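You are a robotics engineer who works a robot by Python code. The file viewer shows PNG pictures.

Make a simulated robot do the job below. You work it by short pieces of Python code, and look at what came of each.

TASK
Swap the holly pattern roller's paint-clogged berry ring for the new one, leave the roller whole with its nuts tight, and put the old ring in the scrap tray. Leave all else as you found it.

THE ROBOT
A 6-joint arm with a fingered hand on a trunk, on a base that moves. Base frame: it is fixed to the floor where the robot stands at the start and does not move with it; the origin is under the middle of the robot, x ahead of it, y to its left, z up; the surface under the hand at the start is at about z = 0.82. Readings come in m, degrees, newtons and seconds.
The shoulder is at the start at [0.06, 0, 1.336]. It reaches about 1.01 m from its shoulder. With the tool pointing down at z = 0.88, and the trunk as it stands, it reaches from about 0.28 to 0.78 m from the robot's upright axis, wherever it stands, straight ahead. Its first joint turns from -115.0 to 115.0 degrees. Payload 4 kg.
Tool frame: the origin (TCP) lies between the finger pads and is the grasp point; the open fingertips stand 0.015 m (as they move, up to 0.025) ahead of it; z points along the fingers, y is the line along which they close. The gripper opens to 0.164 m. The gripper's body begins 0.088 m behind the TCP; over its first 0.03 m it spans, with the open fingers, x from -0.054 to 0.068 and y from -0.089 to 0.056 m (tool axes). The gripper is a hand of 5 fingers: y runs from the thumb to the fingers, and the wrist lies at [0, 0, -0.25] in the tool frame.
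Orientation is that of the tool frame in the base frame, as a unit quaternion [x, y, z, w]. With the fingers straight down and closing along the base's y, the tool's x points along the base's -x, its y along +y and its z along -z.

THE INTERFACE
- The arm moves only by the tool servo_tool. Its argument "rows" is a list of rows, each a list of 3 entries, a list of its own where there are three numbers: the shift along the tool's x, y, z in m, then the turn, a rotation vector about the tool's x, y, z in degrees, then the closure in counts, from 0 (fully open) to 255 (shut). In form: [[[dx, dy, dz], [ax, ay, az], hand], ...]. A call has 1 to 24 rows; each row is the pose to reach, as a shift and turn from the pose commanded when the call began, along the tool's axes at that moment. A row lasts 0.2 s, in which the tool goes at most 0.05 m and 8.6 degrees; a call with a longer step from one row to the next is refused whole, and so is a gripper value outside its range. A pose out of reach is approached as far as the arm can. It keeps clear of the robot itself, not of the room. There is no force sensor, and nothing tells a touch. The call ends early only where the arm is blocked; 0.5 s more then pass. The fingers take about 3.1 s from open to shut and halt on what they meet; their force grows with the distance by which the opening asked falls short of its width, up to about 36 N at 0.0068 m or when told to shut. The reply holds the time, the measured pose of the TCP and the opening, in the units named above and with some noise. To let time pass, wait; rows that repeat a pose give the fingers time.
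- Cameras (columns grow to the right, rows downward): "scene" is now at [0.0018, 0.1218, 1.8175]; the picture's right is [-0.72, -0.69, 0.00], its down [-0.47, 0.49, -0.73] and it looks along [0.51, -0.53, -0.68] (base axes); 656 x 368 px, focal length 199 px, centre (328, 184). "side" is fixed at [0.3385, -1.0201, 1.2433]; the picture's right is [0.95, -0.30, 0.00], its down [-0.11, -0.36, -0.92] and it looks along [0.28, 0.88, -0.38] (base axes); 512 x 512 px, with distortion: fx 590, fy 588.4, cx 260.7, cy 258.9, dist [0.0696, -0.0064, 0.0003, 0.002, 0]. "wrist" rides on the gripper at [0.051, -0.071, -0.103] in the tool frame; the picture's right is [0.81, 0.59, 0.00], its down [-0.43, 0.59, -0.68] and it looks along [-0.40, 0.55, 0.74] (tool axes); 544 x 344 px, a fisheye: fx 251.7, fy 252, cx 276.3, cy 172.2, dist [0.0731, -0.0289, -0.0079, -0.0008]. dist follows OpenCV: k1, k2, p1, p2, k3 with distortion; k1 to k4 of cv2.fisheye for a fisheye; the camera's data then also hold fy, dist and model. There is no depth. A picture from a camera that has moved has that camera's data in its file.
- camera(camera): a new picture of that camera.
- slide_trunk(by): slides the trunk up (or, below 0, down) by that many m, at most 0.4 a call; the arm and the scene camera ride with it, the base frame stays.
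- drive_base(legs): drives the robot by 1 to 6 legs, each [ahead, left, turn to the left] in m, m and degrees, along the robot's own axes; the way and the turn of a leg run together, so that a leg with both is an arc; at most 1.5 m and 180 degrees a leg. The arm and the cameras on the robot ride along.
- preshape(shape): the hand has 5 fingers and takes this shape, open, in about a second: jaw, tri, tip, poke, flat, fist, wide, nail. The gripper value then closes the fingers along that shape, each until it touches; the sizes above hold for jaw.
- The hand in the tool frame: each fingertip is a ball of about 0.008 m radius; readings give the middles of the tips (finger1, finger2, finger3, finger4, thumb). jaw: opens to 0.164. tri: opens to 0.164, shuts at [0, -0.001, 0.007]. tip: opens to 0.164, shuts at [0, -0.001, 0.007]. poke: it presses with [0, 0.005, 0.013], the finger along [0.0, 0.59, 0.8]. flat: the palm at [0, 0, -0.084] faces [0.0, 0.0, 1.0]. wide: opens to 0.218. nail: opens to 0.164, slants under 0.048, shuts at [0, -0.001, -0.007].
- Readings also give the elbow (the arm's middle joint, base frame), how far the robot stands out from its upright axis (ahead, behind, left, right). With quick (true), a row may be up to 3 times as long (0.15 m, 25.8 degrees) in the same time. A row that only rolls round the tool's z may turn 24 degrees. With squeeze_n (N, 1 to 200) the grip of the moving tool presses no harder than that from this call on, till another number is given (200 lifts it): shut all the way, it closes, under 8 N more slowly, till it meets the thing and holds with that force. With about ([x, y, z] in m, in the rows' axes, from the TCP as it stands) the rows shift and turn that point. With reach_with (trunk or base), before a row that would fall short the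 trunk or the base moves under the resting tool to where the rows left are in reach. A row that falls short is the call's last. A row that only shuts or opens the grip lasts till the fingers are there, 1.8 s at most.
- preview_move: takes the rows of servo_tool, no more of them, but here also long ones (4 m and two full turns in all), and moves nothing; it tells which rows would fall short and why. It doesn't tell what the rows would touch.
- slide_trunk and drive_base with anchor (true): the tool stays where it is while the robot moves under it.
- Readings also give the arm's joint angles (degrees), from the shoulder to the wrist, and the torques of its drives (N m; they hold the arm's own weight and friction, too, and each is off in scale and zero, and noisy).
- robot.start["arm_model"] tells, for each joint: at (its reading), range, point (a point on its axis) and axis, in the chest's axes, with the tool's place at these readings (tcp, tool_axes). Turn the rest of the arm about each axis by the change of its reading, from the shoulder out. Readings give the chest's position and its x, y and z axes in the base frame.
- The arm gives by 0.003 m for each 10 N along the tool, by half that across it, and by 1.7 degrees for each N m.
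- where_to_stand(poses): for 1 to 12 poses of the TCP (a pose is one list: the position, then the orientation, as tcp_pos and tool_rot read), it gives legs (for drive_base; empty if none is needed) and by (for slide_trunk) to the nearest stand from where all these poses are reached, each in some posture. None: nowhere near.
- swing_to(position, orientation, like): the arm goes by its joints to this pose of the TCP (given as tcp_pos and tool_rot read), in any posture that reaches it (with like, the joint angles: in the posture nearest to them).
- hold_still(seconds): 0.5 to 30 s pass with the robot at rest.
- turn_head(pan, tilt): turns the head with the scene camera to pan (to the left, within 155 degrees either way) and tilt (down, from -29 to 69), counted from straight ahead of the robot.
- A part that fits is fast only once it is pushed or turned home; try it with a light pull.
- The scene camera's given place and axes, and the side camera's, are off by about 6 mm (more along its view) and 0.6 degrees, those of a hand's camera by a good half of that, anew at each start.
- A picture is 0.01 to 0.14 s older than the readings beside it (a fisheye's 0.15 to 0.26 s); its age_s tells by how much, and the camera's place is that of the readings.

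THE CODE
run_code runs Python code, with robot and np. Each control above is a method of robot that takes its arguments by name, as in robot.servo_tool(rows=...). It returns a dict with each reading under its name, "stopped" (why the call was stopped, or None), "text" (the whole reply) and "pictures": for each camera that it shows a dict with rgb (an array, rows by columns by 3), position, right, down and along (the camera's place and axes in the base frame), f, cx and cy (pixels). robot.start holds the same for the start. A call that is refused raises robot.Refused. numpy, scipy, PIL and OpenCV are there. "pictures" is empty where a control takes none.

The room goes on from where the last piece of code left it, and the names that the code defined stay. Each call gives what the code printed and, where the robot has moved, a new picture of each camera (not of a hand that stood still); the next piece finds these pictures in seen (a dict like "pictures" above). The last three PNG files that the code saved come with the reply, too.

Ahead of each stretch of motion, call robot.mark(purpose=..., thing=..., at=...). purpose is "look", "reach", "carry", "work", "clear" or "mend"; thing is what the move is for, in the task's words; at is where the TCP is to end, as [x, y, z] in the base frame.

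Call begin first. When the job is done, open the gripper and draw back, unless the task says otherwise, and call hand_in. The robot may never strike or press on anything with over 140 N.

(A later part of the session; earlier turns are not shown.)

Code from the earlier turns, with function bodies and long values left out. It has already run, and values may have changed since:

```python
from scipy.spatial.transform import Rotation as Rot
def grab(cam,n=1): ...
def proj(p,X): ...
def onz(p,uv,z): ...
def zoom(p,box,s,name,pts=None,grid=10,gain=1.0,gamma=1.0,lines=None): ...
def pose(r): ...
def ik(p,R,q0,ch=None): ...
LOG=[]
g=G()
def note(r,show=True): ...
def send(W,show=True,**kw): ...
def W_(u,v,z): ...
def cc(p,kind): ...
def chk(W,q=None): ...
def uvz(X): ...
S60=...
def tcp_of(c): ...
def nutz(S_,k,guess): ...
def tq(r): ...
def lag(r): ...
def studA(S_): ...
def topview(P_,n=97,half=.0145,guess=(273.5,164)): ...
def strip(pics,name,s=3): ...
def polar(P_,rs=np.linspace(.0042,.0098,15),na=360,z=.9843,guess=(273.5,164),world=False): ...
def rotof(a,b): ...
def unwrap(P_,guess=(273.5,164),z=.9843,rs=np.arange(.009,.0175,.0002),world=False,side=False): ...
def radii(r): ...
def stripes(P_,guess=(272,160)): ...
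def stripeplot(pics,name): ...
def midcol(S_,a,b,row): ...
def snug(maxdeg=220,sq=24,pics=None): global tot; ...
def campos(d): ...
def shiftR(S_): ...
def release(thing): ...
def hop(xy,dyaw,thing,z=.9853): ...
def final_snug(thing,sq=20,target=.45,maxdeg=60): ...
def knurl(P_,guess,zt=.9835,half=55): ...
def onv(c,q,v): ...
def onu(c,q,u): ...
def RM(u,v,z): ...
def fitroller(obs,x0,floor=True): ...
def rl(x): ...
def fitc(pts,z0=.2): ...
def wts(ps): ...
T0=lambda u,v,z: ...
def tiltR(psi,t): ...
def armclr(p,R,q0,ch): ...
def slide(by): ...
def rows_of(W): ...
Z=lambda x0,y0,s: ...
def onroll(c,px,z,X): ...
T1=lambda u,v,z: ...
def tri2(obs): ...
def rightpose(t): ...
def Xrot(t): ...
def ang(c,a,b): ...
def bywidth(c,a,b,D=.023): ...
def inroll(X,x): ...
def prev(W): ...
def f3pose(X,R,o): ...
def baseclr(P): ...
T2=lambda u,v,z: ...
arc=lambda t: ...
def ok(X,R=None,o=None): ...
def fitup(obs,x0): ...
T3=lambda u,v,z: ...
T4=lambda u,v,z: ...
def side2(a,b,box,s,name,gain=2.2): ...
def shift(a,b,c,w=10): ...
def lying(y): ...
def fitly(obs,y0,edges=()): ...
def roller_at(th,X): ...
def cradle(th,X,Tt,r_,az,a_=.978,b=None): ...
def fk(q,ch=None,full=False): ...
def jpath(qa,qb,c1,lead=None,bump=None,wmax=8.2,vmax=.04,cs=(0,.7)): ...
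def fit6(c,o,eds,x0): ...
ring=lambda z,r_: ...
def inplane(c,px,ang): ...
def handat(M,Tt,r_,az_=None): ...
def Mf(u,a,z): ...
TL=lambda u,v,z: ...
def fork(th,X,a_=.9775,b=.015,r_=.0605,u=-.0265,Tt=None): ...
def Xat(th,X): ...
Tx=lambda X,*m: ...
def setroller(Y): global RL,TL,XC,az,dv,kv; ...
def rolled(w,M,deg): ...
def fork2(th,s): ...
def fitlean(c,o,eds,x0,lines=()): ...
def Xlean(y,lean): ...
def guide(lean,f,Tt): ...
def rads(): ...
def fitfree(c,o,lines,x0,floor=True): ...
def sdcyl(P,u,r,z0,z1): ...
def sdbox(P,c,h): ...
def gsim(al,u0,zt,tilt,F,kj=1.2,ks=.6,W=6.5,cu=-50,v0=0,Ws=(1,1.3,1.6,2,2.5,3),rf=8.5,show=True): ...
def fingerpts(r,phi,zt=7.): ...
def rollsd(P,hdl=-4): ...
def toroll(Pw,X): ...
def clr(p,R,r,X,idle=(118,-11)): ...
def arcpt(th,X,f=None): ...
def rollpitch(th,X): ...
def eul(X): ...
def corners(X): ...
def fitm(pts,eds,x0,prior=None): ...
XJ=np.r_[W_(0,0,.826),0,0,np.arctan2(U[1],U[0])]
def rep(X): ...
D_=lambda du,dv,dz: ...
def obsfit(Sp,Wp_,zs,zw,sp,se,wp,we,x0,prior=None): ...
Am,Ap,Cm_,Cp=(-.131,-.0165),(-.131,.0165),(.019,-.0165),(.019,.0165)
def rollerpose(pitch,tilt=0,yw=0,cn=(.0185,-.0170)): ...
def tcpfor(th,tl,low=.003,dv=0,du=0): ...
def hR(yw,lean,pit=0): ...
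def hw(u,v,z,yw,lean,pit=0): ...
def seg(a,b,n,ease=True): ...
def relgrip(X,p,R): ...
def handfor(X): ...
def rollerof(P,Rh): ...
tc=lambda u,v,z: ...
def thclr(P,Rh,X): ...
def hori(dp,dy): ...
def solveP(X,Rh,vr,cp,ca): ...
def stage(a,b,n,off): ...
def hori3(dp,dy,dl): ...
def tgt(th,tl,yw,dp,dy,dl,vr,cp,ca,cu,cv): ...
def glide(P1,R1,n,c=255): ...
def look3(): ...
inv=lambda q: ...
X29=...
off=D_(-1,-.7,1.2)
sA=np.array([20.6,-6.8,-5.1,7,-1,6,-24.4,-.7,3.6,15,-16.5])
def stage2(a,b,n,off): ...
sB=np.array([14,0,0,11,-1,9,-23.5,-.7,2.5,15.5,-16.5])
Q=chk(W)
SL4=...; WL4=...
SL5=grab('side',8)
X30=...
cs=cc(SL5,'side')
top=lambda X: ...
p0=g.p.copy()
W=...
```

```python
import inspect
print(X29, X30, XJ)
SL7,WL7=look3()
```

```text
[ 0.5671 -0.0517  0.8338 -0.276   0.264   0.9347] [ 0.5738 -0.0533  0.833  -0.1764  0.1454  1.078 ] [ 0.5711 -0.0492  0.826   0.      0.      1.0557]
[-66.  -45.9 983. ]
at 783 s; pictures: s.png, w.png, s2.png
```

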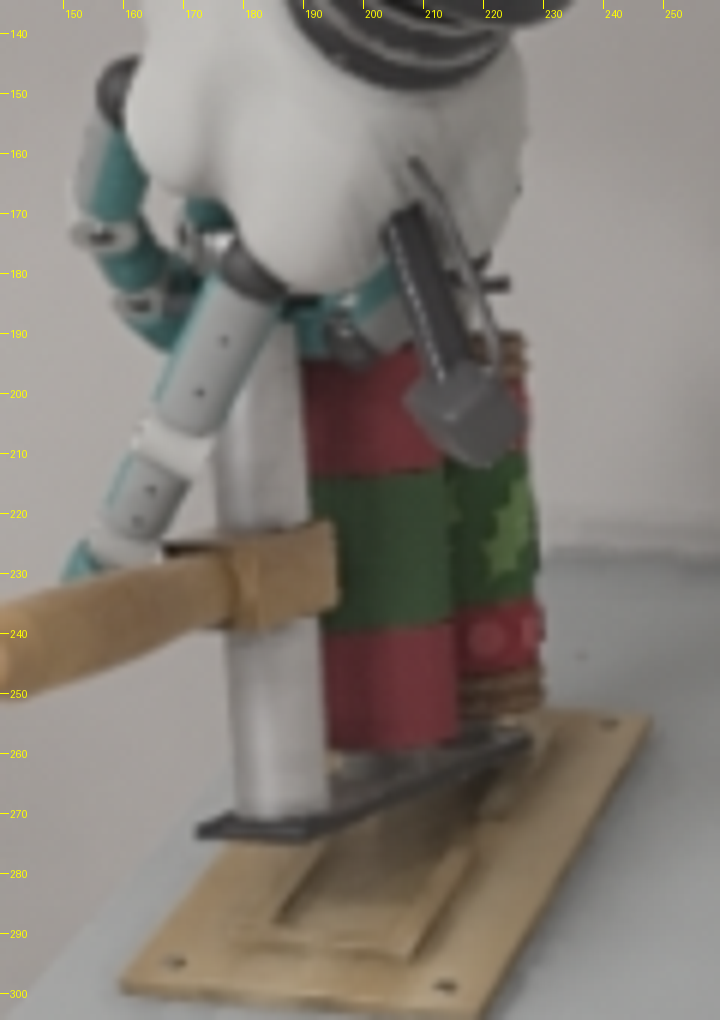

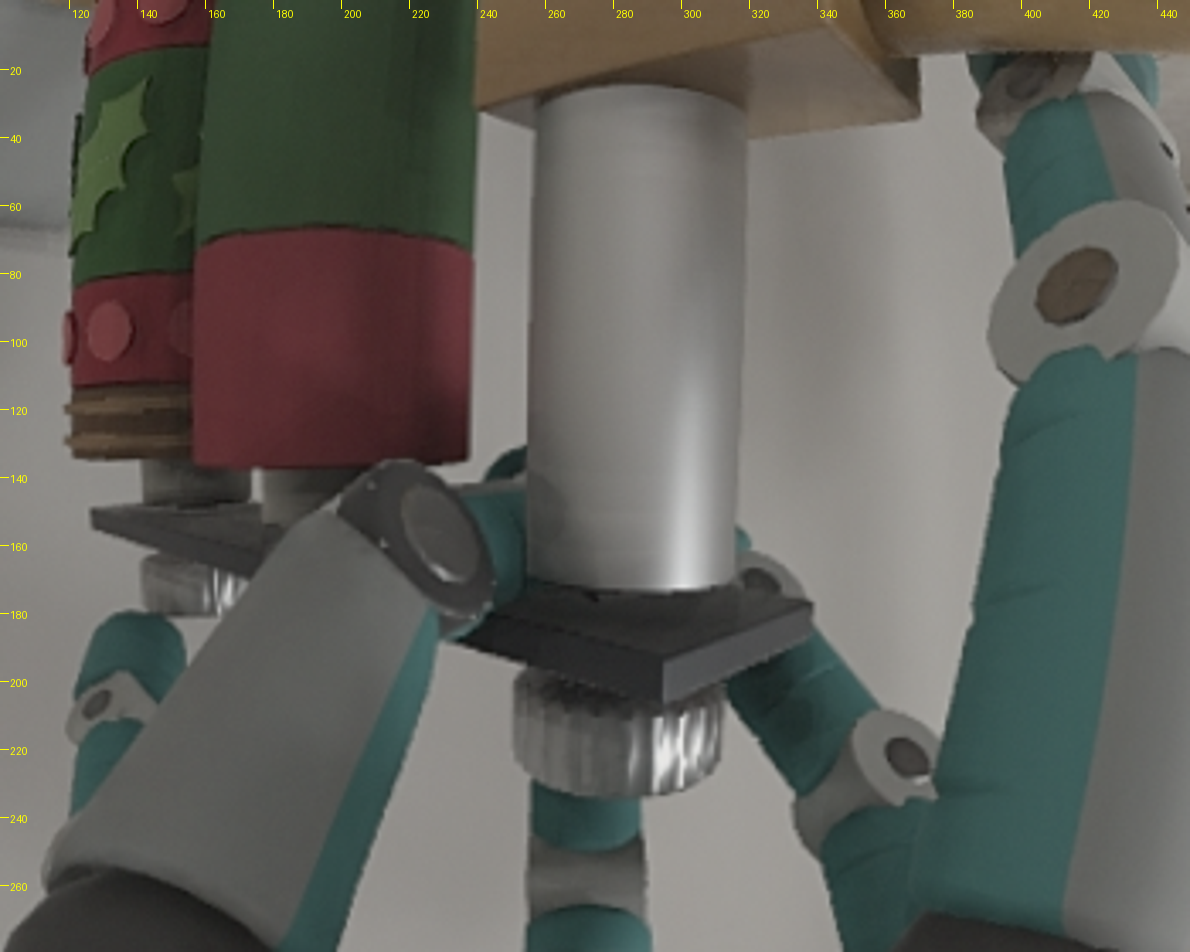

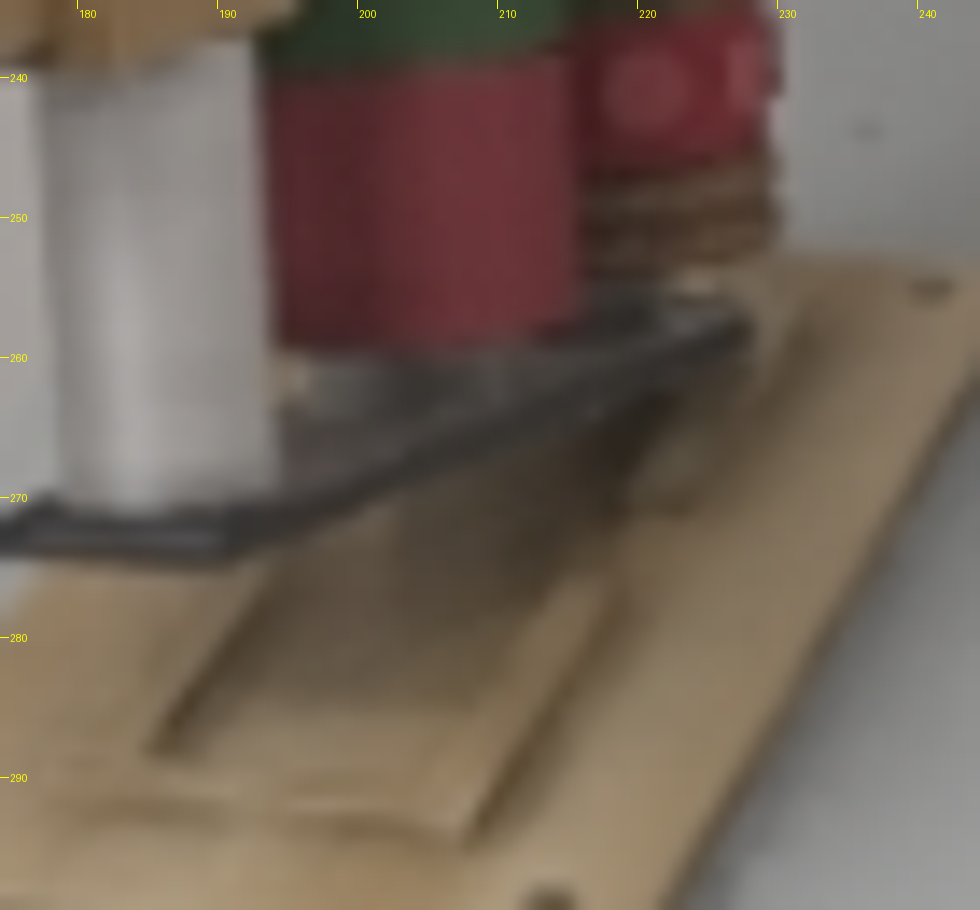

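```python
sp=[(Am+(.826,),(197,838)),(Ap+(.826,),(308,841)),(Cp+(.830,),inv((752,315)))]
print(Am,Ap,Cp)
se=[(-.112,(226,650)),(-.112,(321,650)),(-.112,(236,790)),(-.112,(329,790)),(-.052,(448,480)),(-.052,(459,720)),(0,(535,500)),(0,(545,690))]
wp=[(Am+(.964,),(813,603)),(Am+(.968,),(810,636)),(Ap+(.964,),(664,660)),(Ap+(.968,),(663,703)),(Cp+(.964,),(92,508))]
we=[(-.112,(535,150)),(-.112,(527,560)),(-.112,(747,200)),(-.112,(737,560)),(-.052,(208,50)),(-.052,(195,430)),(-.052,(477,170)),(-.052,(469,430)),(0,(84,100)),(0,(72,370))]
X31=obsfit(SL7,WL7,Z(140,135,6),Z(100,0,3.4),sp,se,wp,we,X30)
p,R=pose(g.r);print(thclr(p,R,X31));print(clr(p,R,5,X31))
print(g.r['text'])
```

```text
(-0.131, -0.0165) (-0.131, 0.0165) (0.019, 0.0165)
[-0.  -0.8 -0.1 -0.7  0.5  0.4  1.3 -0.1  1.3 -0.2  0.4 -0.4  0.2 -0.4  0.2 -0.1  0.8  0.1  0.4  0.1  0.9  0.6  0.3  0.7 -0.9 -1.3  0.5  1.1 -0.1
 -0.7  0.4  0.5 -0.1 -0.6]
yaw,pitch,roll [-9.  12.  -6.8]  edge-first (XZY) [-6.7 -7.5 13. ]
corners C-,C+,A-,A+ [[3.2, -9.2, 827.9], [-1.1, 23.3, 831.8], [-141.7, -32.1, 859.1], [-146.0, 0.4, 863.0]]
tcp uvz [-66.  -45.9 983. ] in roller [-85.7 -25.7 964.3] tips [[-148.0, -32.0, 895.0], [-88.0, -34.0, 962.0], [-78.0, -32.0, 964.0], [-5.0, 15.0, 990.0], [-81.0, -26.0, 959.0]]
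(np.float64(-0.9927856428426072), np.float64(1.960592000659311), np.float64(2.7559767013995593))
['f1 handle -11', 'f2 plate 9', 'f3 plate 6', 'f4 nC 24', 'th plate -1']
time_s: 783.2
tcp_pos: [0.4986, -0.084, 0.983]
tool_rot: [-0.371, 0.842, 0.387, 0.057]
opening: 0.0
shape: tri
fingertips: [[0.0885, -0.0287, 0.0046], [0.0052, 0.0043, 0.0054], [-0.0048, 0.0024, 0.0083], [-0.0892, -0.0288, 0.0048], [-0.0003, -0.0043, 0.0058]]
joint angles: [-10.3, 51.3, 0.0, 75.4, 43.9, 77.5, -162.0]
joint torques: [0.21, -27.19, 1.99, -12.55, 1.54, 1.13, -0.38]
elbow: [0.1937, -0.2277, 1.3715]
joints allow a turn about the tool's z of: [330.0, -10.0]
trunk travel left (down, up): [-0.709, 0.281]
robot x, y, heading: [-0.1588, -0.1882, -15.0]
stands out: [0.759, 0.353, 0.349, 0.317]
chest position: [-0.1554, -0.1861, 1.1784]
chest axes: [[0.965, -0.2624, -0.0025], [0.2623, 0.965, -0.0015], [0.0028, 0.0008, 1.0]]
head pan, tilt: [8.0, 50.0]
at 783 s; pictures: none, as the robot has not moved
```

```python
AM=robot.start['arm_model'];print(AM)
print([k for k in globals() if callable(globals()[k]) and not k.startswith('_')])
print(g.r.keys())
print(uvz(g.p))
```

```text
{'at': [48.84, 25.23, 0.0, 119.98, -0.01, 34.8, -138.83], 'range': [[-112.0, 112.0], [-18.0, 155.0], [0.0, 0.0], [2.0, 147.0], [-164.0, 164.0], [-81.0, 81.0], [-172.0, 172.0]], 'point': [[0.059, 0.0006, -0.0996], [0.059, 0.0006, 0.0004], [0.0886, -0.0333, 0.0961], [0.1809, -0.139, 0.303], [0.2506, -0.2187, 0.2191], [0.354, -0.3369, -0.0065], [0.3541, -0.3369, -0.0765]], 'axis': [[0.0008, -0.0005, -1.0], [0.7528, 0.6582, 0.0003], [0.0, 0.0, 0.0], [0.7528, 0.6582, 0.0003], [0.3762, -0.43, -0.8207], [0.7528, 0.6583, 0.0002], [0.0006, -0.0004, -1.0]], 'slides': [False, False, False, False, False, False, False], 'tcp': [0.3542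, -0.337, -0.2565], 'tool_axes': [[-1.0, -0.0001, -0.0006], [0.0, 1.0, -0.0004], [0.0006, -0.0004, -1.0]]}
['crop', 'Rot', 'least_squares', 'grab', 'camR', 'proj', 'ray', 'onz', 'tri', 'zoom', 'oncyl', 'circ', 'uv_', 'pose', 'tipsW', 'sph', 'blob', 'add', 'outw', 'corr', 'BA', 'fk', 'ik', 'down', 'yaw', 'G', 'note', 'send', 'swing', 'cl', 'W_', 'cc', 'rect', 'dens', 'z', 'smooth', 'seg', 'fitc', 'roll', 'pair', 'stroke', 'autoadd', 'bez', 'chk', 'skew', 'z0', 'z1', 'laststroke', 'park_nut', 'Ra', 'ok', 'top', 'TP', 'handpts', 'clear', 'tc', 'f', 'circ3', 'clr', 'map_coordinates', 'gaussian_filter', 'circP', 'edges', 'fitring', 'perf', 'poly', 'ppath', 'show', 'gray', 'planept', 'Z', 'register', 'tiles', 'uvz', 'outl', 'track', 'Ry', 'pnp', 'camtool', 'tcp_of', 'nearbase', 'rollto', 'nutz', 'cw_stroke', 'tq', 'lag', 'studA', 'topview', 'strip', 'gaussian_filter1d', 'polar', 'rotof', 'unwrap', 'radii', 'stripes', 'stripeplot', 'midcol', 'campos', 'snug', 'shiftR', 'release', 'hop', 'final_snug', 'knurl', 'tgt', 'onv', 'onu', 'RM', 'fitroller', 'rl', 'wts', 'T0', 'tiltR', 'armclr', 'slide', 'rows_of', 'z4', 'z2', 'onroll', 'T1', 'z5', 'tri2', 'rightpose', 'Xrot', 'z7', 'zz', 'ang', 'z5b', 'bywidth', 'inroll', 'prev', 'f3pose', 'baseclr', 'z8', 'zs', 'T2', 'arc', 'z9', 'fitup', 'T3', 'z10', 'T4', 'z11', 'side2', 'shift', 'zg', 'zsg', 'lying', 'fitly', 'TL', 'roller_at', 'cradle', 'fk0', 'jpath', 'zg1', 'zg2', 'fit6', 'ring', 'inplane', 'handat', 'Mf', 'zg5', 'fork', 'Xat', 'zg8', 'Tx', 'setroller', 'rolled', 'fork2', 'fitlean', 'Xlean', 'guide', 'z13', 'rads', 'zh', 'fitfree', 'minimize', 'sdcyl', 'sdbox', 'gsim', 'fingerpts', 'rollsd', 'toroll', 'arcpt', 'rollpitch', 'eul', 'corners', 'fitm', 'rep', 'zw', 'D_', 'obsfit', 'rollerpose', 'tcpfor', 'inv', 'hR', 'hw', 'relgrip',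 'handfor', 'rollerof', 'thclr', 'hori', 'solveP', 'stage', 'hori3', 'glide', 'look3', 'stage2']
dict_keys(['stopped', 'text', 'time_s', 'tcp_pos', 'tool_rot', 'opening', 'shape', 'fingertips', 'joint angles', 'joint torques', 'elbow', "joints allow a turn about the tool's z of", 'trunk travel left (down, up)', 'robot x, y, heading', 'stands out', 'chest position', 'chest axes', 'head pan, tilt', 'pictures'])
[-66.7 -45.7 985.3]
at 783 s; pictures: none, as the robot has not moved
```

```python
q0=np.array(g.r['joint angles']);ch0=np.array(g.r['chest position'])
print(np.round(ik(g.p,g.R,q0,ch0)[0],1))
Pend=W_(-.085,-.035,.960)
for dch in [(0,0,0),(0,0,60),(0,0,120),(0,0,-80),(-150,0,0),(-150,50,0),(-150,50,80),(0,80,0),(0,80,100),(100,0,0)]:
    out=[]
    for dp,dy,dl in [(11,-1,9),(11,8,9),(20,8,9),(20,8,14),(14,8,18),(24,8,12)]:
        q,e=ik(Pend,hori3(dp,dy,dl),q0,ch0+D_(*dch));out.append('%s q4 %.0f q6 %.0f q7 %.0f%s'%((dp,dy,dl),q[3],q[5],q[6],'' if e<1e-3 else '!'))
    print(dch,' | '.join(out))
```

```text
[ -10.1   51.2    0.    75.6   43.7   77.5 -161.9]
(0, 0, 0) (11, -1, 9) q4 75 q6 77 q7 -164 | (11, 8, 9) q4 67 q6 84 q7 -168 | (20, 8, 9) q4 70 q6 84 q7 -176 | (20, 8, 14) q4 66 q6 89 q7 -173 | (14, 8, 18) q4 60 q6 93 q7 -165 | (24, 8, 12) q4 68 q6 87 q7 -177
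(0, 0, 60) (11, -1, 9) q4 72 q6 74 q7 -167 | (11, 8, 9) q4 65 q6 81 q7 -171 | (20, 8, 9) q4 67 q6 82 q7 -179 | (20, 8, 14) q4 62 q6 87 q7 -175 | (14, 8, 18) q4 56 q6 91 q7 -168 | (24, 8, 12) q4 65 q6 85 q7 -180
(0, 0, 120) (11, -1, 9) q4 69 q6 72 q7 -170 | (11, 8, 9) q4 61 q6 79 q7 -173 | (20, 8, 9) q4 62 q6 80 q7 -181 | (20, 8, 14) q4 57 q6 85 q7 -177 | (14, 8, 18) q4 50 q6 90 q7 -169 | (24, 8, 12) q4 59 q6 84 q7 -182
(0, 0, -80) (11, -1, 9) q4 75 q6 82 q7 -159 | (11, 8, 9) q4 68 q6 89 q7 -164 | (20, 8, 9) q4 71 q6 89 q7 -171 | (20, 8, 14) q4 67 q6 93 q7 -168 | (14, 8, 18) q4 61 q6 97 q7 -161 | (24, 8, 12) q4 70 q6 91 q7 -173
(-150, 0, 0) (11, -1, 9) q4 49 q6 79 q7 -149 | (11, 8, 9) q4 35 q6 89 q7 -151 | (20, 8, 9) q4 43 q6 86 q7 -160 | (20, 8, 14) q4 35 q6 91 q7 -156 | (14, 8, 18) q4 12 q6 101 q7 -142! | (24, 8, 12) q4 42 q6 88 q7 -161
(-150, 50, 0) (11, -1, 9) q4 65 q6 73 q7 -153 | (11, 8, 9) q4 56 q6 81 q7 -156 | (20, 8, 9) q4 61 q6 79 q7 -166 | (20, 8, 14) q4 57 q6 83 q7 -163 | (14, 8, 18) q4 49 q6 89 q7 -154 | (24, 8, 12) q4 61 q6 81 q7 -168
(-150, 50, 80) (11, -1, 9) q4 62 q6 69 q7 -157 | (11, 8, 9) q4 52 q6 77 q7 -160 | (20, 8, 9) q4 57 q6 76 q7 -169 | (20, 8, 14) q4 51 q6 81 q7 -166 | (14, 8, 18) q4 42 q6 87 q7 -157 | (24, 8, 12) q4 55 q6 79 q7 -171
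(0, 80, 0) (11, -1, 9) q4 93 q6 69 q7 -169 | (11, 8, 9) q4 88 q6 75 q7 -173 | (20, 8, 9) q4 90 q6 76 q7 -182 | (20, 8, 14) q4 87 q6 81 q7 -179 | (14, 8, 18) q4 82 q6 84 q7 -172 | (24, 8, 12) q4 89 q6 80 q7 -184
(0, 80, 100) (11, -1, 9) q4 89 q6 64 q7 -176 | (11, 8, 9) q4 83 q6 70 q7 -178 | (20, 8, 9) q4 85 q6 72 q7 -188 | (20, 8, 14) q4 81 q6 77 q7 -185 | (14, 8, 18) q4 77 q6 80 q7 -176 | (24, 8, 12) q4 83 q6 76 q7 -190
(100, 0, 0) (11, -1, 9) q4 83 q6 78 q7 -172 | (11, 8, 9) q4 77 q6 84 q7 -176 | (20, 8, 9) q4 78 q6 86 q7 -183 | (20, 8, 14) q4 74 q6 91 q7 -180 | (14, 8, 18) q4 70 q6 94 q7 -174 | (24, 8, 12) q4 76 q6 90 q7 -185
at 783 s; pictures: none, as the robot has not moved
```

```python
Sc=grab('scene',2);Sd=grab('side',1)
from PIL import Image
Image.fromarray(Sc['rgb'] if isinstance(Sc,dict) else Sc).resize((1312,736),Image.LANCZOS).save('/tmp/sc.png')
Image.fromarray(Sd['rgb']).resize((1024,1024),Image.LANCZOS).save('/tmp/sd.png')
print(Sc['position'],Sc['along'])
b=np.r_[g.r['robot x, y, heading'][:2],0];print(uvz(b),uvz(np.zeros(3)))
for dch in [(-150,50,60),(-200,60,60),(-200,80,60),(-250,90,60),(-250,90,0),(-300,110,40),(-120,70,60)]:
    out=[]
    for dp,dy,dl in [(11,4,9),(20,4,9),(20,4,14),(14,4,18),(28,4,10),(20,8,16)]:
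        q,e=ik(Pend,hori3(dp,dy,dl),q0,ch0+D_(*dch));out.append('%s q4 %.0f q6 %.0f q7 %.0f%s'%((dp,dy,dl),q[3],q[5],q[6],'' if e<1e-3 else '!'))
    print(dch,' | '.join(out))
```

```text
[-0.0835 -0.0015  1.6496] [ 0.6355 -0.0808 -0.7678]
[-480.5 -566.7    0. ] [-238.5 -521.2    0. ]
(-150, 50, 60) (11, 4, 9) q4 58 q6 74 q7 -158 | (20, 4, 9) q4 63 q6 73 q7 -168 | (20, 4, 14) q4 58 q6 78 q7 -165 | (14, 4, 18) q4 50 q6 83 q7 -156 | (28, 4, 10) q4 65 q6 74 q7 -177 | (20, 8, 16) q4 51 q6 84 q7 -164
(-200, 60, 60) (11, 4, 9) q4 48 q6 75 q7 -152 | (20, 4, 9) q4 55 q6 73 q7 -163 | (20, 4, 14) q4 49 q6 77 q7 -159 | (14, 4, 18) q4 38 q6 84 q7 -149 | (28, 4, 10) q4 58 q6 73 q7 -172 | (20, 8, 16) q4 40 q6 84 q7 -158
(-200, 80, 60) (11, 4, 9) q4 55 q6 73 q7 -154 | (20, 4, 9) q4 61 q6 70 q7 -165 | (20, 4, 14) q4 56 q6 75 q7 -162 | (14, 4, 18) q4 47 q6 81 q7 -152 | (28, 4, 10) q4 64 q6 71 q7 -174 | (20, 8, 16) q4 48 q6 81 q7 -161
(-250, 90, 60) (11, 4, 9) q4 42 q6 74 q7 -147 | (20, 4, 9) q4 51 q6 70 q7 -159 | (20, 4, 14) q4 45 q6 75 q7 -155 | (14, 4, 18) q4 31 q6 83 q7 -144 | (28, 4, 10) q4 55 q6 70 q7 -169 | (20, 8, 16) q4 34 q6 82 q7 -153
(-250, 90, 0) (11, 4, 9) q4 46 q6 76 q7 -145 | (20, 4, 9) q4 54 q6 72 q7 -156 | (20, 4, 14) q4 50 q6 77 q7 -153 | (14, 4, 18) q4 38 q6 84 q7 -143 | (28, 4, 10) q4 59 q6 71 q7 -166 | (20, 8, 16) q4 41 q6 83 q7 -152
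(-300, 110, 40) (11, 4, 9) q4 27 q6 77 q7 -138 | (20, 4, 9) q4 42 q6 71 q7 -152 | (20, 4, 14) q4 35 q6 76 q7 -148 | (14, 4, 18) q4 12 q6 85 q7 -133! | (28, 4, 10) q4 48 q6 69 q7 -162 | (20, 8, 16) q4 12 q6 85 q7 -141!
(-120, 70, 60) (11, 4, 9) q4 69 q6 71 q7 -163 | (20, 4, 9) q4 73 q6 71 q7 -173 | (20, 4, 14) q4 69 q6 75 q7 -170 | (14, 4, 18) q4 63 q6 80 q7 -161 | (28, 4, 10) q4 75 q6 73 q7 -182 | (20, 8, 16) q4 63 q6 81 q7 -170
at 783 s; pictures: sc.png, sd.png
```

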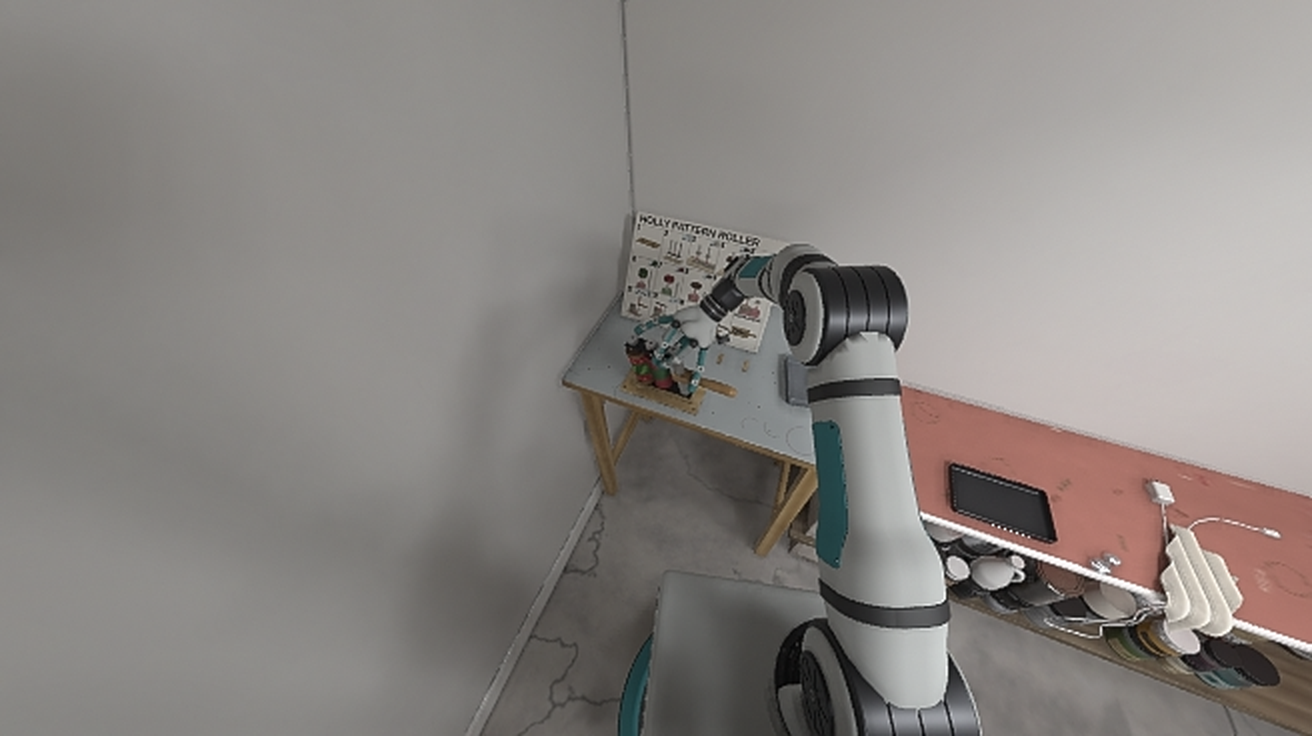

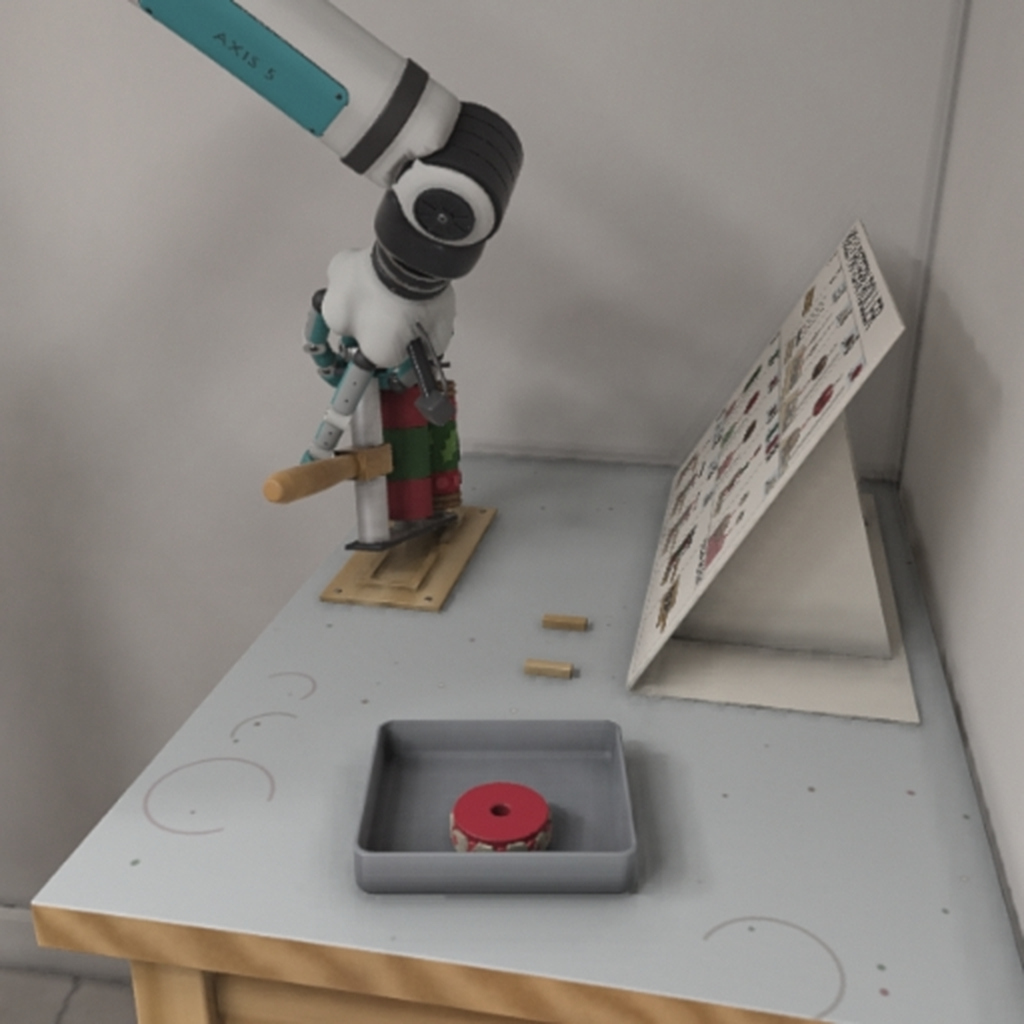

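```python
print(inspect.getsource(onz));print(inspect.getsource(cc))
cs=cc(Sc,'scene')
for nm,px,zs_ in [('bench leg',(762,553),[0]),('bench leg L',(610,492),[0]),('cab foot',(795,555),[0]),('cab edge1',(935,520),[.7,.8,.9]),('cab edge2',(1300,645),[.7,.8,.9]),('shelf',(1000,612),[.2,.4,.55]),('shelf2',(1300,722),[.2,.4,.55]),('cab back',(1300,492),[.7,.8,.9]),('bench edge',(800,462),[.82])]:
    print(nm,[uvz(onz(cs,px[0]/2,px[1]/2,z_)).tolist() for z_ in zs_])
```

```text
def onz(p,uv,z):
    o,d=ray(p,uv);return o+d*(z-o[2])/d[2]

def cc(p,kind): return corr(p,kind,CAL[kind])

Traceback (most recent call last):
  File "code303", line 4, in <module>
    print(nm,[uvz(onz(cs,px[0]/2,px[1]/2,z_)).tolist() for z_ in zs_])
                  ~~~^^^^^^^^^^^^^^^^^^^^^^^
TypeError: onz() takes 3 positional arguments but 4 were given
at 783 s; pictures: none, as the robot has not moved
```

```python
for nm,px,zs_ in [('bench leg',(762,553),[0]),('bench leg L',(610,492),[0]),('cab foot',(795,555),[0]),('cab edge1',(935,520),[.7,.8,.9]),('cab edge2',(1300,645),[.7,.8,.9]),('shelf',(1000,612),[.2,.4,.55]),('shelf2',(1300,722),[.2,.4,.55]),('cab back',(1300,492),[.7,.8,.9]),('bench edge',(800,462),[.82]),('bench corner',(563,381),[.82])]:
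    print(nm,[uvz(onz(cs,(px[0]/2,px[1]/2),z_)).tolist() for z_ in zs_])
zoom(Sc,(360,200,656,368),4,'/tmp/sc.png',grid=20,gamma=.8)
```

```text
bench leg [[-489.0, -23.0, 0.0]]
bench leg L [[168.0, -28.1, -0.0]]
cab foot [[-608.8, 18.5, 0.0]]
cab edge1 [[-760.3, -35.2, 700.0], [-709.6, -93.4, 800.0], [-659.0, -151.5, 900.0]]
cab edge2 [[-1414.7, -28.3, 700.0], [-1295.3, -87.2, 800.0], [-1175.9, -146.0, 900.0]]
shelf [[-1192.3, 20.7, 200.0], [-1066.3, -63.3, 400.0], [-971.9, -126.2, 550.0]]
shelf2 [[-1912.4, 38.3, 200.0], [-1687.3, -48.0, 400.0], [-1518.4, -112.8, 550.0]]
cab back [[-1593.4, 381.5, 700.0], [-1455.2, 279.6, 800.0], [-1317.0, 177.6, 900.0]]
bench edge [[-420.8, -79.0, 820.0]]
bench corner [[198.1, -81.2, 820.0]]
at 783 s; pictures: sc.png
```

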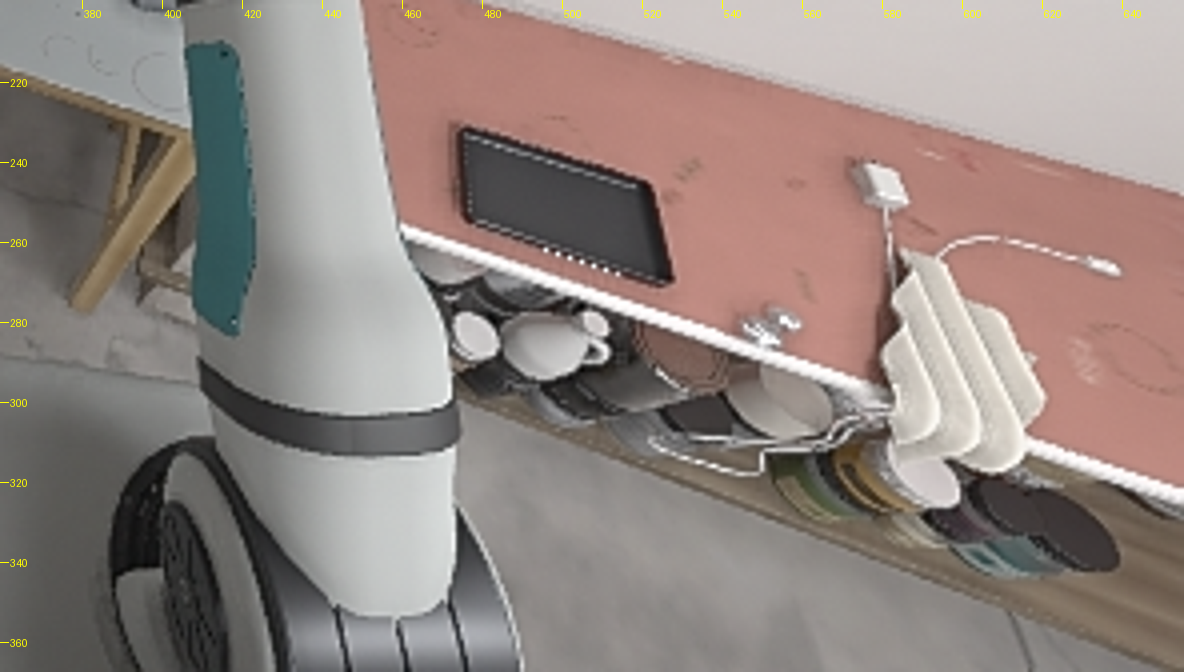

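```python
last=None
for L in LOG[-140:]:
    t=np.round(np.array(L['fingertips'])*1000).astype(int).tolist()
    key=(L.get('shape'),round(L['opening'],2),t[0][0]//4)
    if key!=last: print(L['time_s'],L.get('shape'),L['opening'],t,np.round(L['tcp_pos'],3).tolist())
    last=key
```

```text
436.7 jaw 0.0227 [[18, -6, 6], [10, 15, 6], [-10, 13, 6], [-17, -6, 6], [0, -18, 6]] [0.547, -0.095, 0.987]
444.0 jaw 0.0347 [[22, -8, 6], [16, 20, 6], [-16, 20, 8], [-24, -7, 6], [1, -25, 6]] [0.546, -0.093, 0.985]
445.4 jaw 0.0218 [[17, -6, 6], [10, 14, 6], [-10, 15, 7], [-16, -6, 6], [0, -17, 6]] [0.545, -0.094, 0.986]
450.4 jaw 0.0366 [[26, -7, 7], [16, 21, 8], [-16, 22, 7], [-25, -8, 6], [0, -26, 6]] [0.546, -0.094, 0.987]
459.3 jaw 0.0224 [[17, -6, 6], [11, 14, 7], [-12, 15, 6], [-18, -6, 6], [0, -18, 6]] [0.406, -0.335, 0.835]
474.6 jaw 0.0327 [[24, -8, 6], [14, 20, 7], [-15, 20, 7], [-24, -8, 7], [0, -25, 7]] [0.517, -0.147, 0.988]
478.7 jaw 0.0192 [[16, -5, 6], [11, 15, 7], [-12, 16, 8], [-18, -6, 8], [0, -17, 7]] [0.516, -0.148, 0.986]
483.4 jaw 0.0336 [[24, -7, 7], [16, 20, 6], [-15, 21, 7], [-25, -7, 7], [0, -25, 8]] [0.515, -0.147, 0.987]
487.5 jaw 0.0213 [[15, -6, 5], [10, 15, 5], [-12, 16, 7], [-17, -6, 8], [0, -17, 6]] [0.515, -0.148, 0.986]
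491.9 jaw 0.0334 [[24, -8, 7], [15, 20, 6], [-15, 20, 6], [-24, -8, 7], [0, -25, 7]] [0.517, -0.147, 0.987]
496.3 jaw 0.0212 [[16, -5, 5], [10, 14, 6], [-10, 15, 6], [-15, -6, 6], [0, -17, 6]] [0.517, -0.146, 0.986]
500.2 jaw 0.0347 [[24, -8, 6], [15, 20, 6], [-15, 21, 5], [-25, -9, 7], [0, -24, 6]] [0.516, -0.147, 0.985]
503.1 jaw 0.0218 [[16, -6, 6], [11, 16, 6], [-10, 15, 5], [-16, -5, 6], [-1, -16, 5]] [0.517, -0.147, 0.984]
511.0 jaw 0.036 [[25, -8, 8], [15, 20, 6], [-15, 21, 6], [-25, -8, 6], [0, -25, 6]] [0.514, -0.148, 0.988]
515.0 jaw 0.0172 [[14, -6, 7], [10, 12, 4], [-10, 14, 5], [-14, -5, 5], [0, -14, 5]] [0.546, -0.093, 0.984]
518.0 jaw 0.0344 [[24, -8, 7], [15, 20, 7], [-13, 22, 6], [-24, -8, 6], [0, -25, 7]] [0.546, -0.093, 0.985]
520.2 jaw 0.0204 [[18, -6, 6], [12, 15, 8], [-12, 16, 6], [-17, -6, 7], [0, -18, 7]] [0.547, -0.094, 0.986]
522.2 jaw 0.0193 [[15, -7, 6], [12, 13, 6], [-10, 15, 6], [-17, -4, 6], [0, -15, 6]] [0.545, -0.094, 0.984]
524.6 jaw 0.036 [[25, -8, 6], [14, 21, 8], [-15, 20, 5], [-24, -8, 5], [0, -26, 6]] [0.545, -0.094, 0.985]
526.6 jaw 0.0197 [[15, -4, 7], [11, 16, 6], [-11, 14, 7], [-16, -4, 6], [0, -16, 5]] [0.547, -0.094, 0.985]
529.9 jaw 0.0187 [[11, -3, 4], [10, 12, 6], [-10, 15, 7], [-7, -16, 3], [0, -15, 5]] [0.547, -0.092, 0.984]
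531.0 jaw 0.0 [[12, -2, 11], [0, 3, 8], [-9, 12, 11], [-12, -3, 12], [0, -9, 10]] [0.546, -0.093, 0.985]
536.2 jaw 0.127 [[71, -23, 8], [44, 60, 6], [-44, 61, 8], [-71, -23, 7], [0, -74, 7]] [0.409, 0.009, 1.019]
537.5 tri 0.1637 [[110, -36, -9], [53, 73, 7], [-53, 72, 7], [-110, -36, -8], [0, -90, 7]] [0.409, 0.009, 1.019]
539.8 tri 0.0881 [[112, -38, -10], [31, 41, 6], [-30, 42, 6], [-108, -35, -7], [0, -51, 6]] [0.399, 0.111, 1.102]
555.9 tri 0.0766 [[112, -38, -11], [26, 37, 6], [-27, 37, 7], [-111, -35, -10], [0, -46, 6]] [0.352, -0.25, 0.17]
557.6 tri 0.0569 [[112, -38, -11], [22, 29, 7], [-21, 30, 7], [-112, -36, -10], [0, -37, 7]] [0.332, -0.248, 0.069]
559.5 tri 0.0364 [[109, -35, -8], [15, 20, 7], [-15, 21, 7], [-110, -36, -9], [1, -26, 6]] [0.33, -0.25, 0.063]
560.8 tri 0.013 [[110, -36, -8], [8, 11, 7], [-6, 9, 8], [-111, -36, -9], [0, -19, 7]] [0.33, -0.25, 0.063]
562.9 tri 0.0089 [[107, -35, -6], [4, 1, 4], [-4, 3, 5], [-107, -35, -6], [1, -11, 4]] [0.346, -0.249, 0.066]
564.0 tri 0.008 [[92, -30, 5], [4, 1, 4], [-5, 3, 5], [-94, -31, 3], [0, -11, 3]] [0.33, -0.25, 0.064]
565.9 tri 0.0551 [[113, -37, -11], [21, 28, 8], [-21, 29, 7], [-114, -37, -11], [0, -36, 6]] [0.33, -0.25, 0.064]
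568.9 tri 0.1235 [[113, -37, -11], [42, 58, 8], [-42, 58, 7], [-114, -37, -11], [0, -71, 8]] [0.352, -0.2, 0.166]
570.0 tri 0.1392 [[113, -37, -11], [46, 63, 6], [-46, 63, 7], [-114, -37, -11], [0, -78, 7]] [0.35, -0.199, 0.16]
580.1 tri 0.1024 [[112, -36, -12], [35, 48, 7], [-35, 48, 7], [-110, -36, -8], [1, -59, 6]] [0.445, -0.087, 0.203]
583.0 tri 0.0584 [[109, -35, -8], [21, 29, 6], [-21, 29, 6], [-110, -36, -8], [0, -34, 5]] [0.389, -0.11, 0.141]
584.4 tri 0.0447 [[110, -35, -7], [16, 23, 7], [-16, 23, 6], [-109, -36, -8], [-1, -26, 5]] [0.386, -0.112, 0.14]
585.5 tri 0.0289 [[110, -36, -8], [16, 24, 7], [-17, 24, 8], [-111, -36, -8], [0, -19, 8]] [0.385, -0.112, 0.14]
588.1 tri 0.0277 [[95, -31, 3], [19, 18, 4], [-7, 16, 3], [-93, -31, 3], [0, -9, 4]] [0.385, -0.111, 0.168]
593.8 tri 0.0 [[90, -29, 5], [6, 5, 7], [-5, 4, 9], [-90, -29, 5], [0, -4, 5]] [0.14, -0.417, 0.171]
601.4 tri 0.0605 [[113, -37, -12], [22, 31, 7], [-22, 31, 6], [-113, -37, -11], [0, -38, 6]] [0.308, -0.095, 0.096]
605.8 tri 0.0412 [[112, -36, -9], [17, 22, 6], [-17, 21, 6], [-109, -34, -7], [1, -29, 7]] [0.323, -0.093, 0.039]
607.8 tri 0.0329 [[112, -36, -9], [16, 14, 5], [-15, 14, 5], [-111, -36, -10], [0, -26, 7]] [0.321, -0.092, 0.036]
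610.3 tri 0.1188 [[112, -37, -11], [38, 54, 6], [-47, 65, 5], [-113, -37, -11], [0, -65, 7]] [0.351, -0.078, 0.047]
611.8 tri 0.1314 [[112, -37, -11], [44, 60, 6], [-43, 60, 7], [-113, -37, -11], [0, -74, 7]] [0.373, -0.078, 0.049]
613.5 tri 0.1071 [[111, -36, -9], [40, 49, 6], [-39, 50, 6], [-111, -36, -10], [0, -59, 7]] [0.368, -0.079, 0.043]
619.1 tri 0.1047 [[111, -36, -9], [35, 48, 6], [-36, 49, 6], [-110, -36, -10], [0, -59, 7]] [0.453, -0.105, 0.146]
621.3 tri 0.1302 [[111, -36, -9], [44, 61, 7], [-44, 60, 7], [-110, -36, -10], [0, -74, 8]] [0.382, -0.057, 0.056]
623.2 tri 0.1086 [[106, -34, -4], [41, 50, 7], [-40, 49, 7], [-106, -35, -5], [0, -60, 6]] [0.396, -0.064, 0.045]
626.1 tri 0.1133 [[111, -36, -9], [39, 52, 8], [-38, 52, 7], [-113, -37, -11], [0, -65, 7]] [0.501, -0.122, 0.164]
629.4 tri 0.1154 [[113, -36, -10], [38, 54, 6], [-38, 53, 6], [-113, -37, -11], [0, -65, 7]] [0.546, -0.161, 0.166]
631.9 tri 0.1142 [[113, -36, -10], [38, 53, 8], [-38, 53, 6], [-113, -37, -11], [0, -65, 7]] [0.419, -0.155, 0.21]
632.8 jaw 0.1608 [[84, -28, 8], [53, 73, 6], [-53, 72, 7], [-87, -28, 7], [0, -88, 7]] [0.419, -0.155, 0.209]
636.1 jaw 0.1591 [[83, -27, 8], [50, 71, 7], [-52, 70, 7], [-84, -27, 8], [-1, -88, 6]] [0.515, -0.15, 0.091]
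641.6 jaw 0.0433 [[41, -14, 7], [25, 34, 7], [-10, 14, 7], [-64, -20, 6], [0, -18, 7]] [0.515, -0.15, 0.092]
642.7 jaw 0.0412 [[34, -14, 6], [22, 31, 5], [-7, 6, 2], [-63, -19, 6], [0, -11, 3]] [0.517, -0.149, 0.094]
644.3 jaw 0.0386 [[28, -13, 4], [15, 34, 4], [-6, 5, 5], [-59, -24, 7], [0, -8, 2]] [0.518, -0.149, 0.107]
646.2 jaw 0.0309 [[23, -12, 4], [2, 34, 2], [-6, -3, 1], [-59, -27, 6], [0, -9, 5]] [0.518, -0.15, 0.108]
652.3 jaw 0.0327 [[33, -14, 7], [17, 34, 7], [-7, 6, 5], [-61, -26, 6], [0, -11, 6]] [0.512, -0.142, 0.107]
658.0 jaw 0.1559 [[85, -28, 8], [53, 73, 8], [-49, 68, 7], [-86, -29, 6], [0, -83, 7]] [0.511, -0.143, 0.103]
659.4 tri 0.1633 [[111, -36, -9], [53, 74, 6], [-53, 72, 6], [-111, -37, -9], [0, -90, 7]] [0.511, -0.143, 0.103]
661.8 tri 0.0908 [[113, -37, -11], [31, 43, 6], [-31, 42, 7], [-111, -37, -9], [0, -54, 7]] [0.477, -0.188, 0.116]
665.5 tri 0.0017 [[107, -35, -6], [7, 8, 6], [-5, 6, 6], [-104, -34, -3], [0, -6, 6]] [0.476, -0.188, 0.114]
667.8 tri 0.0 [[89, -28, 4], [6, -5, -2], [-2, 12, 10], [-89, -29, 5], [0, 9, -3]] [0.5, -0.155, 0.146]
718.5 tri 0.0 [[86, -21, 6], [8, -5, 0], [-4, -7, 3], [-89, -47, 1], [0, 10, -3]] [0.553, -0.059, 0.964]
730.3 tri 0.0 [[89, -27, 4], [9, 7, 7], [-9, 1, 8], [-95, -30, 2], [0, 2, 4]] [0.546, -0.05, 1.004]
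760.6 tri 0.0 [[87, -28, 5], [5, 5, 5], [-6, 3, 8], [-89, -29, 5], [1, -5, 7]] [0.518, -0.02, 0.995]
763.4 tri 0.0 [[92, -30, 4], [6, 7, 6], [-4, 6, 9], [-92, -30, 4], [0, -1, 4]] [0.533, -0.057, 0.986]
767.6 tri 0.0 [[90, -29, 6], [6, 5, 5], [-4, 1, 7], [-90, -29, 5], [0, -3, 6]] [0.52, -0.057, 0.986]
780.5 tri 0.0 [[95, -31, 2], [6, 6, 6], [-4, 5, 9], [-95, -30, 2], [0, -4, 7]] [0.526, -0.079, 0.983]
783.2 tri 0.0 [[88, -29, 5], [5, 4, 5], [-5, 2, 8], [-89, -29, 5], [0, -4, 6]] [0.499, -0.084, 0.983]
at 783 s; pictures: none, as the robot has not moved
```

```python
def thdir(Rh,sg=43): return Rh.apply([0,np.sin(np.radians(sg)),np.cos(np.radians(sg))])
def slope(Rh,X):
    t=Rot.from_rotvec(X[3:]).inv().apply(thdir(Rh));t[1]*=-1
    return np.round([np.degrees(np.arctan2(t[0],-t[1])),np.degrees(np.arcsin(t[2]))],1)
def reul(Rh,X):
    A=Rot.from_rotvec(X[3:]).inv()*Rh;M=A.as_matrix();M[1]*=-1;return np.round(M.T,2).tolist()
print('now skew,slope',slope(pose(g.r)[1],X31),'X29',slope(hori3(7,-1,6),X29))
for dp,dy,dl in [(8,0,16),(12,0,16),(12,4,16),(16,0,14),(16,4,14),(20,0,12),(20,4,14),(12,-4,14),(16,-4,12),(24,4,12),(4,-4,16)]:
    Rh=hori3(dp,dy,dl);P,y=solveP(XJ,Rh,-24,-1,2)
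    print((dp,dy,dl),slope(Rh,XJ),np.round(y,1),np.round(thclr(P,Rh,XJ),1),clr(P,Rh,5,XJ,(93,5))[::3],clr(P,Rh,5,XJ))
```

```text
now skew,slope [15.5  4.4] X29 [17.7  3. ]
(8, 0, 16) [22.  0.] [-79.9 964.5] [-1.   2.   0.9] ['f1 handle 17', 'f4 plate -0'] ['f1 handle 10', 'f2 plate 7', 'f3 plate 4', 'f4 plate 25', 'th plate -1']
(12, 0, 16) [23.1  1.5] [-79.8 964.6] [-1.   2.   0.5] ['f1 handle 15', 'f4 plate 2'] ['f1 handle 8', 'f2 plate 7', 'f3 plate 4', 'f4 plate 30', 'th plate -1']
(12, 4, 16) [19.2  1.9] [-82.5 964.6] [-1.   2.   1.8] ['f1 handle 10', 'f4 plate -1'] ['f1 handle 1', 'f2 plate 7', 'f3 plate 4', 'f4 nC 24', 'th plate -1']
(16, 0, 14) [24.   1.2] [-79.9 964.3] [-1.   2.   0.1] ['f1 handle 11', 'f4 nC 6'] ['f1 handle 4', 'f2 plate 7', 'f3 plate 4', 'f4 nC 31', 'th plate -1']
(16, 4, 14) [20.1  1.6] [-82.6 964.2] [-1.   2.   1.6] ['f1 handle 6', 'f4 nC 1'] ['f1 handle -2', 'f2 plate 7', 'f3 plate 4', 'f4 nC 26', 'th plate -1']
(20, 0, 12) [24.8  1. ] [-80.  963.9] [-1.   2.  -0.2] ['f1 handle 7', 'f4 nC 7'] ['f1 handle 1', 'f2 plate 7', 'f3 plate 4', 'f4 nC 34', 'th plate -1']
(20, 4, 14) [20.9  3.2] [-82.6 964.1] [-1.   2.   1.2] ['f1 handle 4', 'f4 nC 3'] ['f1 handle -3', 'f2 plate 7', 'f3 plate 4', 'f4 nC 30', 'th plate -1']
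(12, -4, 14) [26.9 -0.7] [-77.1 963.6] [-1.   2.  -1.3] ['f1 block 17', 'f4 plate 7'] ['f1 handle 13', 'f2 plate 7', 'f3 plate 3', 'f4 plate 34', 'th inker -1']
(16, -4, 12) [27.9 -1. ] [-77.1 963.2] [-1.   2.  -1.8] ['f1 block 13', 'f4 plate 10'] ['f1 handle 9', 'f2 plate 7', 'f3 plate 3', 'f4 nC 36', 'th inker -2']
(24, 4, 12) [21.6  3. ] [-82.8 963.7] [-1.  2.  1.] ['f1 handle 1', 'f4 nC 6'] ['f1 handle -7', 'f2 plate 7', 'f3 plate 4', 'f4 nC 34', 'th plate -1']
(4, -4, 16) [24.7 -1.8] [-77.3 963.2] [-1.   2.  -0.4] ['f1 handle 24', 'f4 rings -0'] ['f1 handle 18', 'f2 plate 7', 'f3 plate 3', 'f4 rings 25', 'th plate -1']
at 783 s; pictures: none, as the robot has not moved
```

```python
cS=cc(SL7,'side')
for h in (-8,-4,0,4):
    a=np.radians(h);print(h,np.round(proj(cS,Tx(X31,-.112-.141*np.cos(a),.141*np.sin(a),.898)),1))
p,R=pose(g.r);print('f1 tip px',proj(cS,p+R.apply(g.r['fingertips'][0])))
zoom(SL7,(120,170,210,260),10,'/tmp/s.png',grid=10,gamma=.8)
path=[((-4,-58,998),(2,2,6)),((-32,-40,987),(7,2,10)),((-55,-32,978),(11,2,14)),((-81,-24,964),(14,1,17))]
for dch in [(-150,70,0),(-200,90,0),(-200,100,0),(-150,100,0),(-180,110,0),(-150,80,60),(-180,90,60),(-120,90,60)]:
    out=[]
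    for P_,h in path:
        q,e=ik(W_(*(np.array(P_)/1000)),hori3(*h),q0,ch0+D_(*dch));out.append('q1 %.0f q4 %.0f q6 %.0f q7 %.0f%s'%(q[0],q[3],q[5],q[6],'' if e<1e-3 else '!'))
    print(dch,' | '.join(out))
```

```text
(p, box, s, name, pts=None, grid=10, gain=1.0, gamma=1.0, lines=None)
-8 [[125.  238.9]]
-4 [[130.6 239. ]]
0 [[136.6 239.1]]
4 [[143.  239.1]]
f1 tip px [[155.6546 232.0705]]
(-150, 70, 0) q1 -31 q4 49 q6 78 q7 -135 | q1 -27 q4 53 q6 79 q7 -143 | q1 -24 q4 56 q6 80 q7 -148 | q1 -21 q4 60 q6 80 q7 -153
(-200, 90, 0) q1 -35 q4 35 q6 81 q7 -128 | q1 -31 q4 43 q6 79 q7 -137 | q1 -28 q4 49 q6 79 q7 -143 | q1 -25 q4 55 q6 79 q7 -149
(-200, 100, 0) q1 -36 q4 39 q6 79 q7 -129 | q1 -32 q4 47 q6 78 q7 -138 | q1 -28 q4 52 q6 78 q7 -144 | q1 -26 q4 58 q6 78 q7 -150
(-150, 100, 0) q1 -33 q4 58 q6 74 q7 -137 | q1 -29 q4 62 q6 75 q7 -145 | q1 -25 q4 65 q6 76 q7 -151 | q1 -22 q4 69 q6 77 q7 -156
(-180, 110, 0) q1 -35 q4 51 q6 75 q7 -133 | q1 -31 q4 57 q6 75 q7 -142 | q1 -28 q4 61 q6 76 q7 -148 | q1 -25 q4 65 q6 76 q7 -153
(-150, 80, 60) q1 -32 q4 51 q6 73 q7 -139 | q1 -28 q4 55 q6 74 q7 -147 | q1 -24 q4 57 q6 76 q7 -152 | q1 -21 q4 60 q6 77 q7 -157
(-180, 90, 60) q1 -34 q4 44 q6 75 q7 -135 | q1 -30 q4 49 q6 75 q7 -143 | q1 -27 q4 52 q6 76 q7 -149 | q1 -24 q4 56 q6 77 q7 -154
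(-120, 90, 60) q1 -31 q4 63 q6 70 q7 -143 | q1 -26 q4 65 q6 72 q7 -151 | q1 -23 q4 66 q6 74 q7 -157 | q1 -20 q4 69 q6 76 q7 -161
at 783 s; pictures: s.png
```

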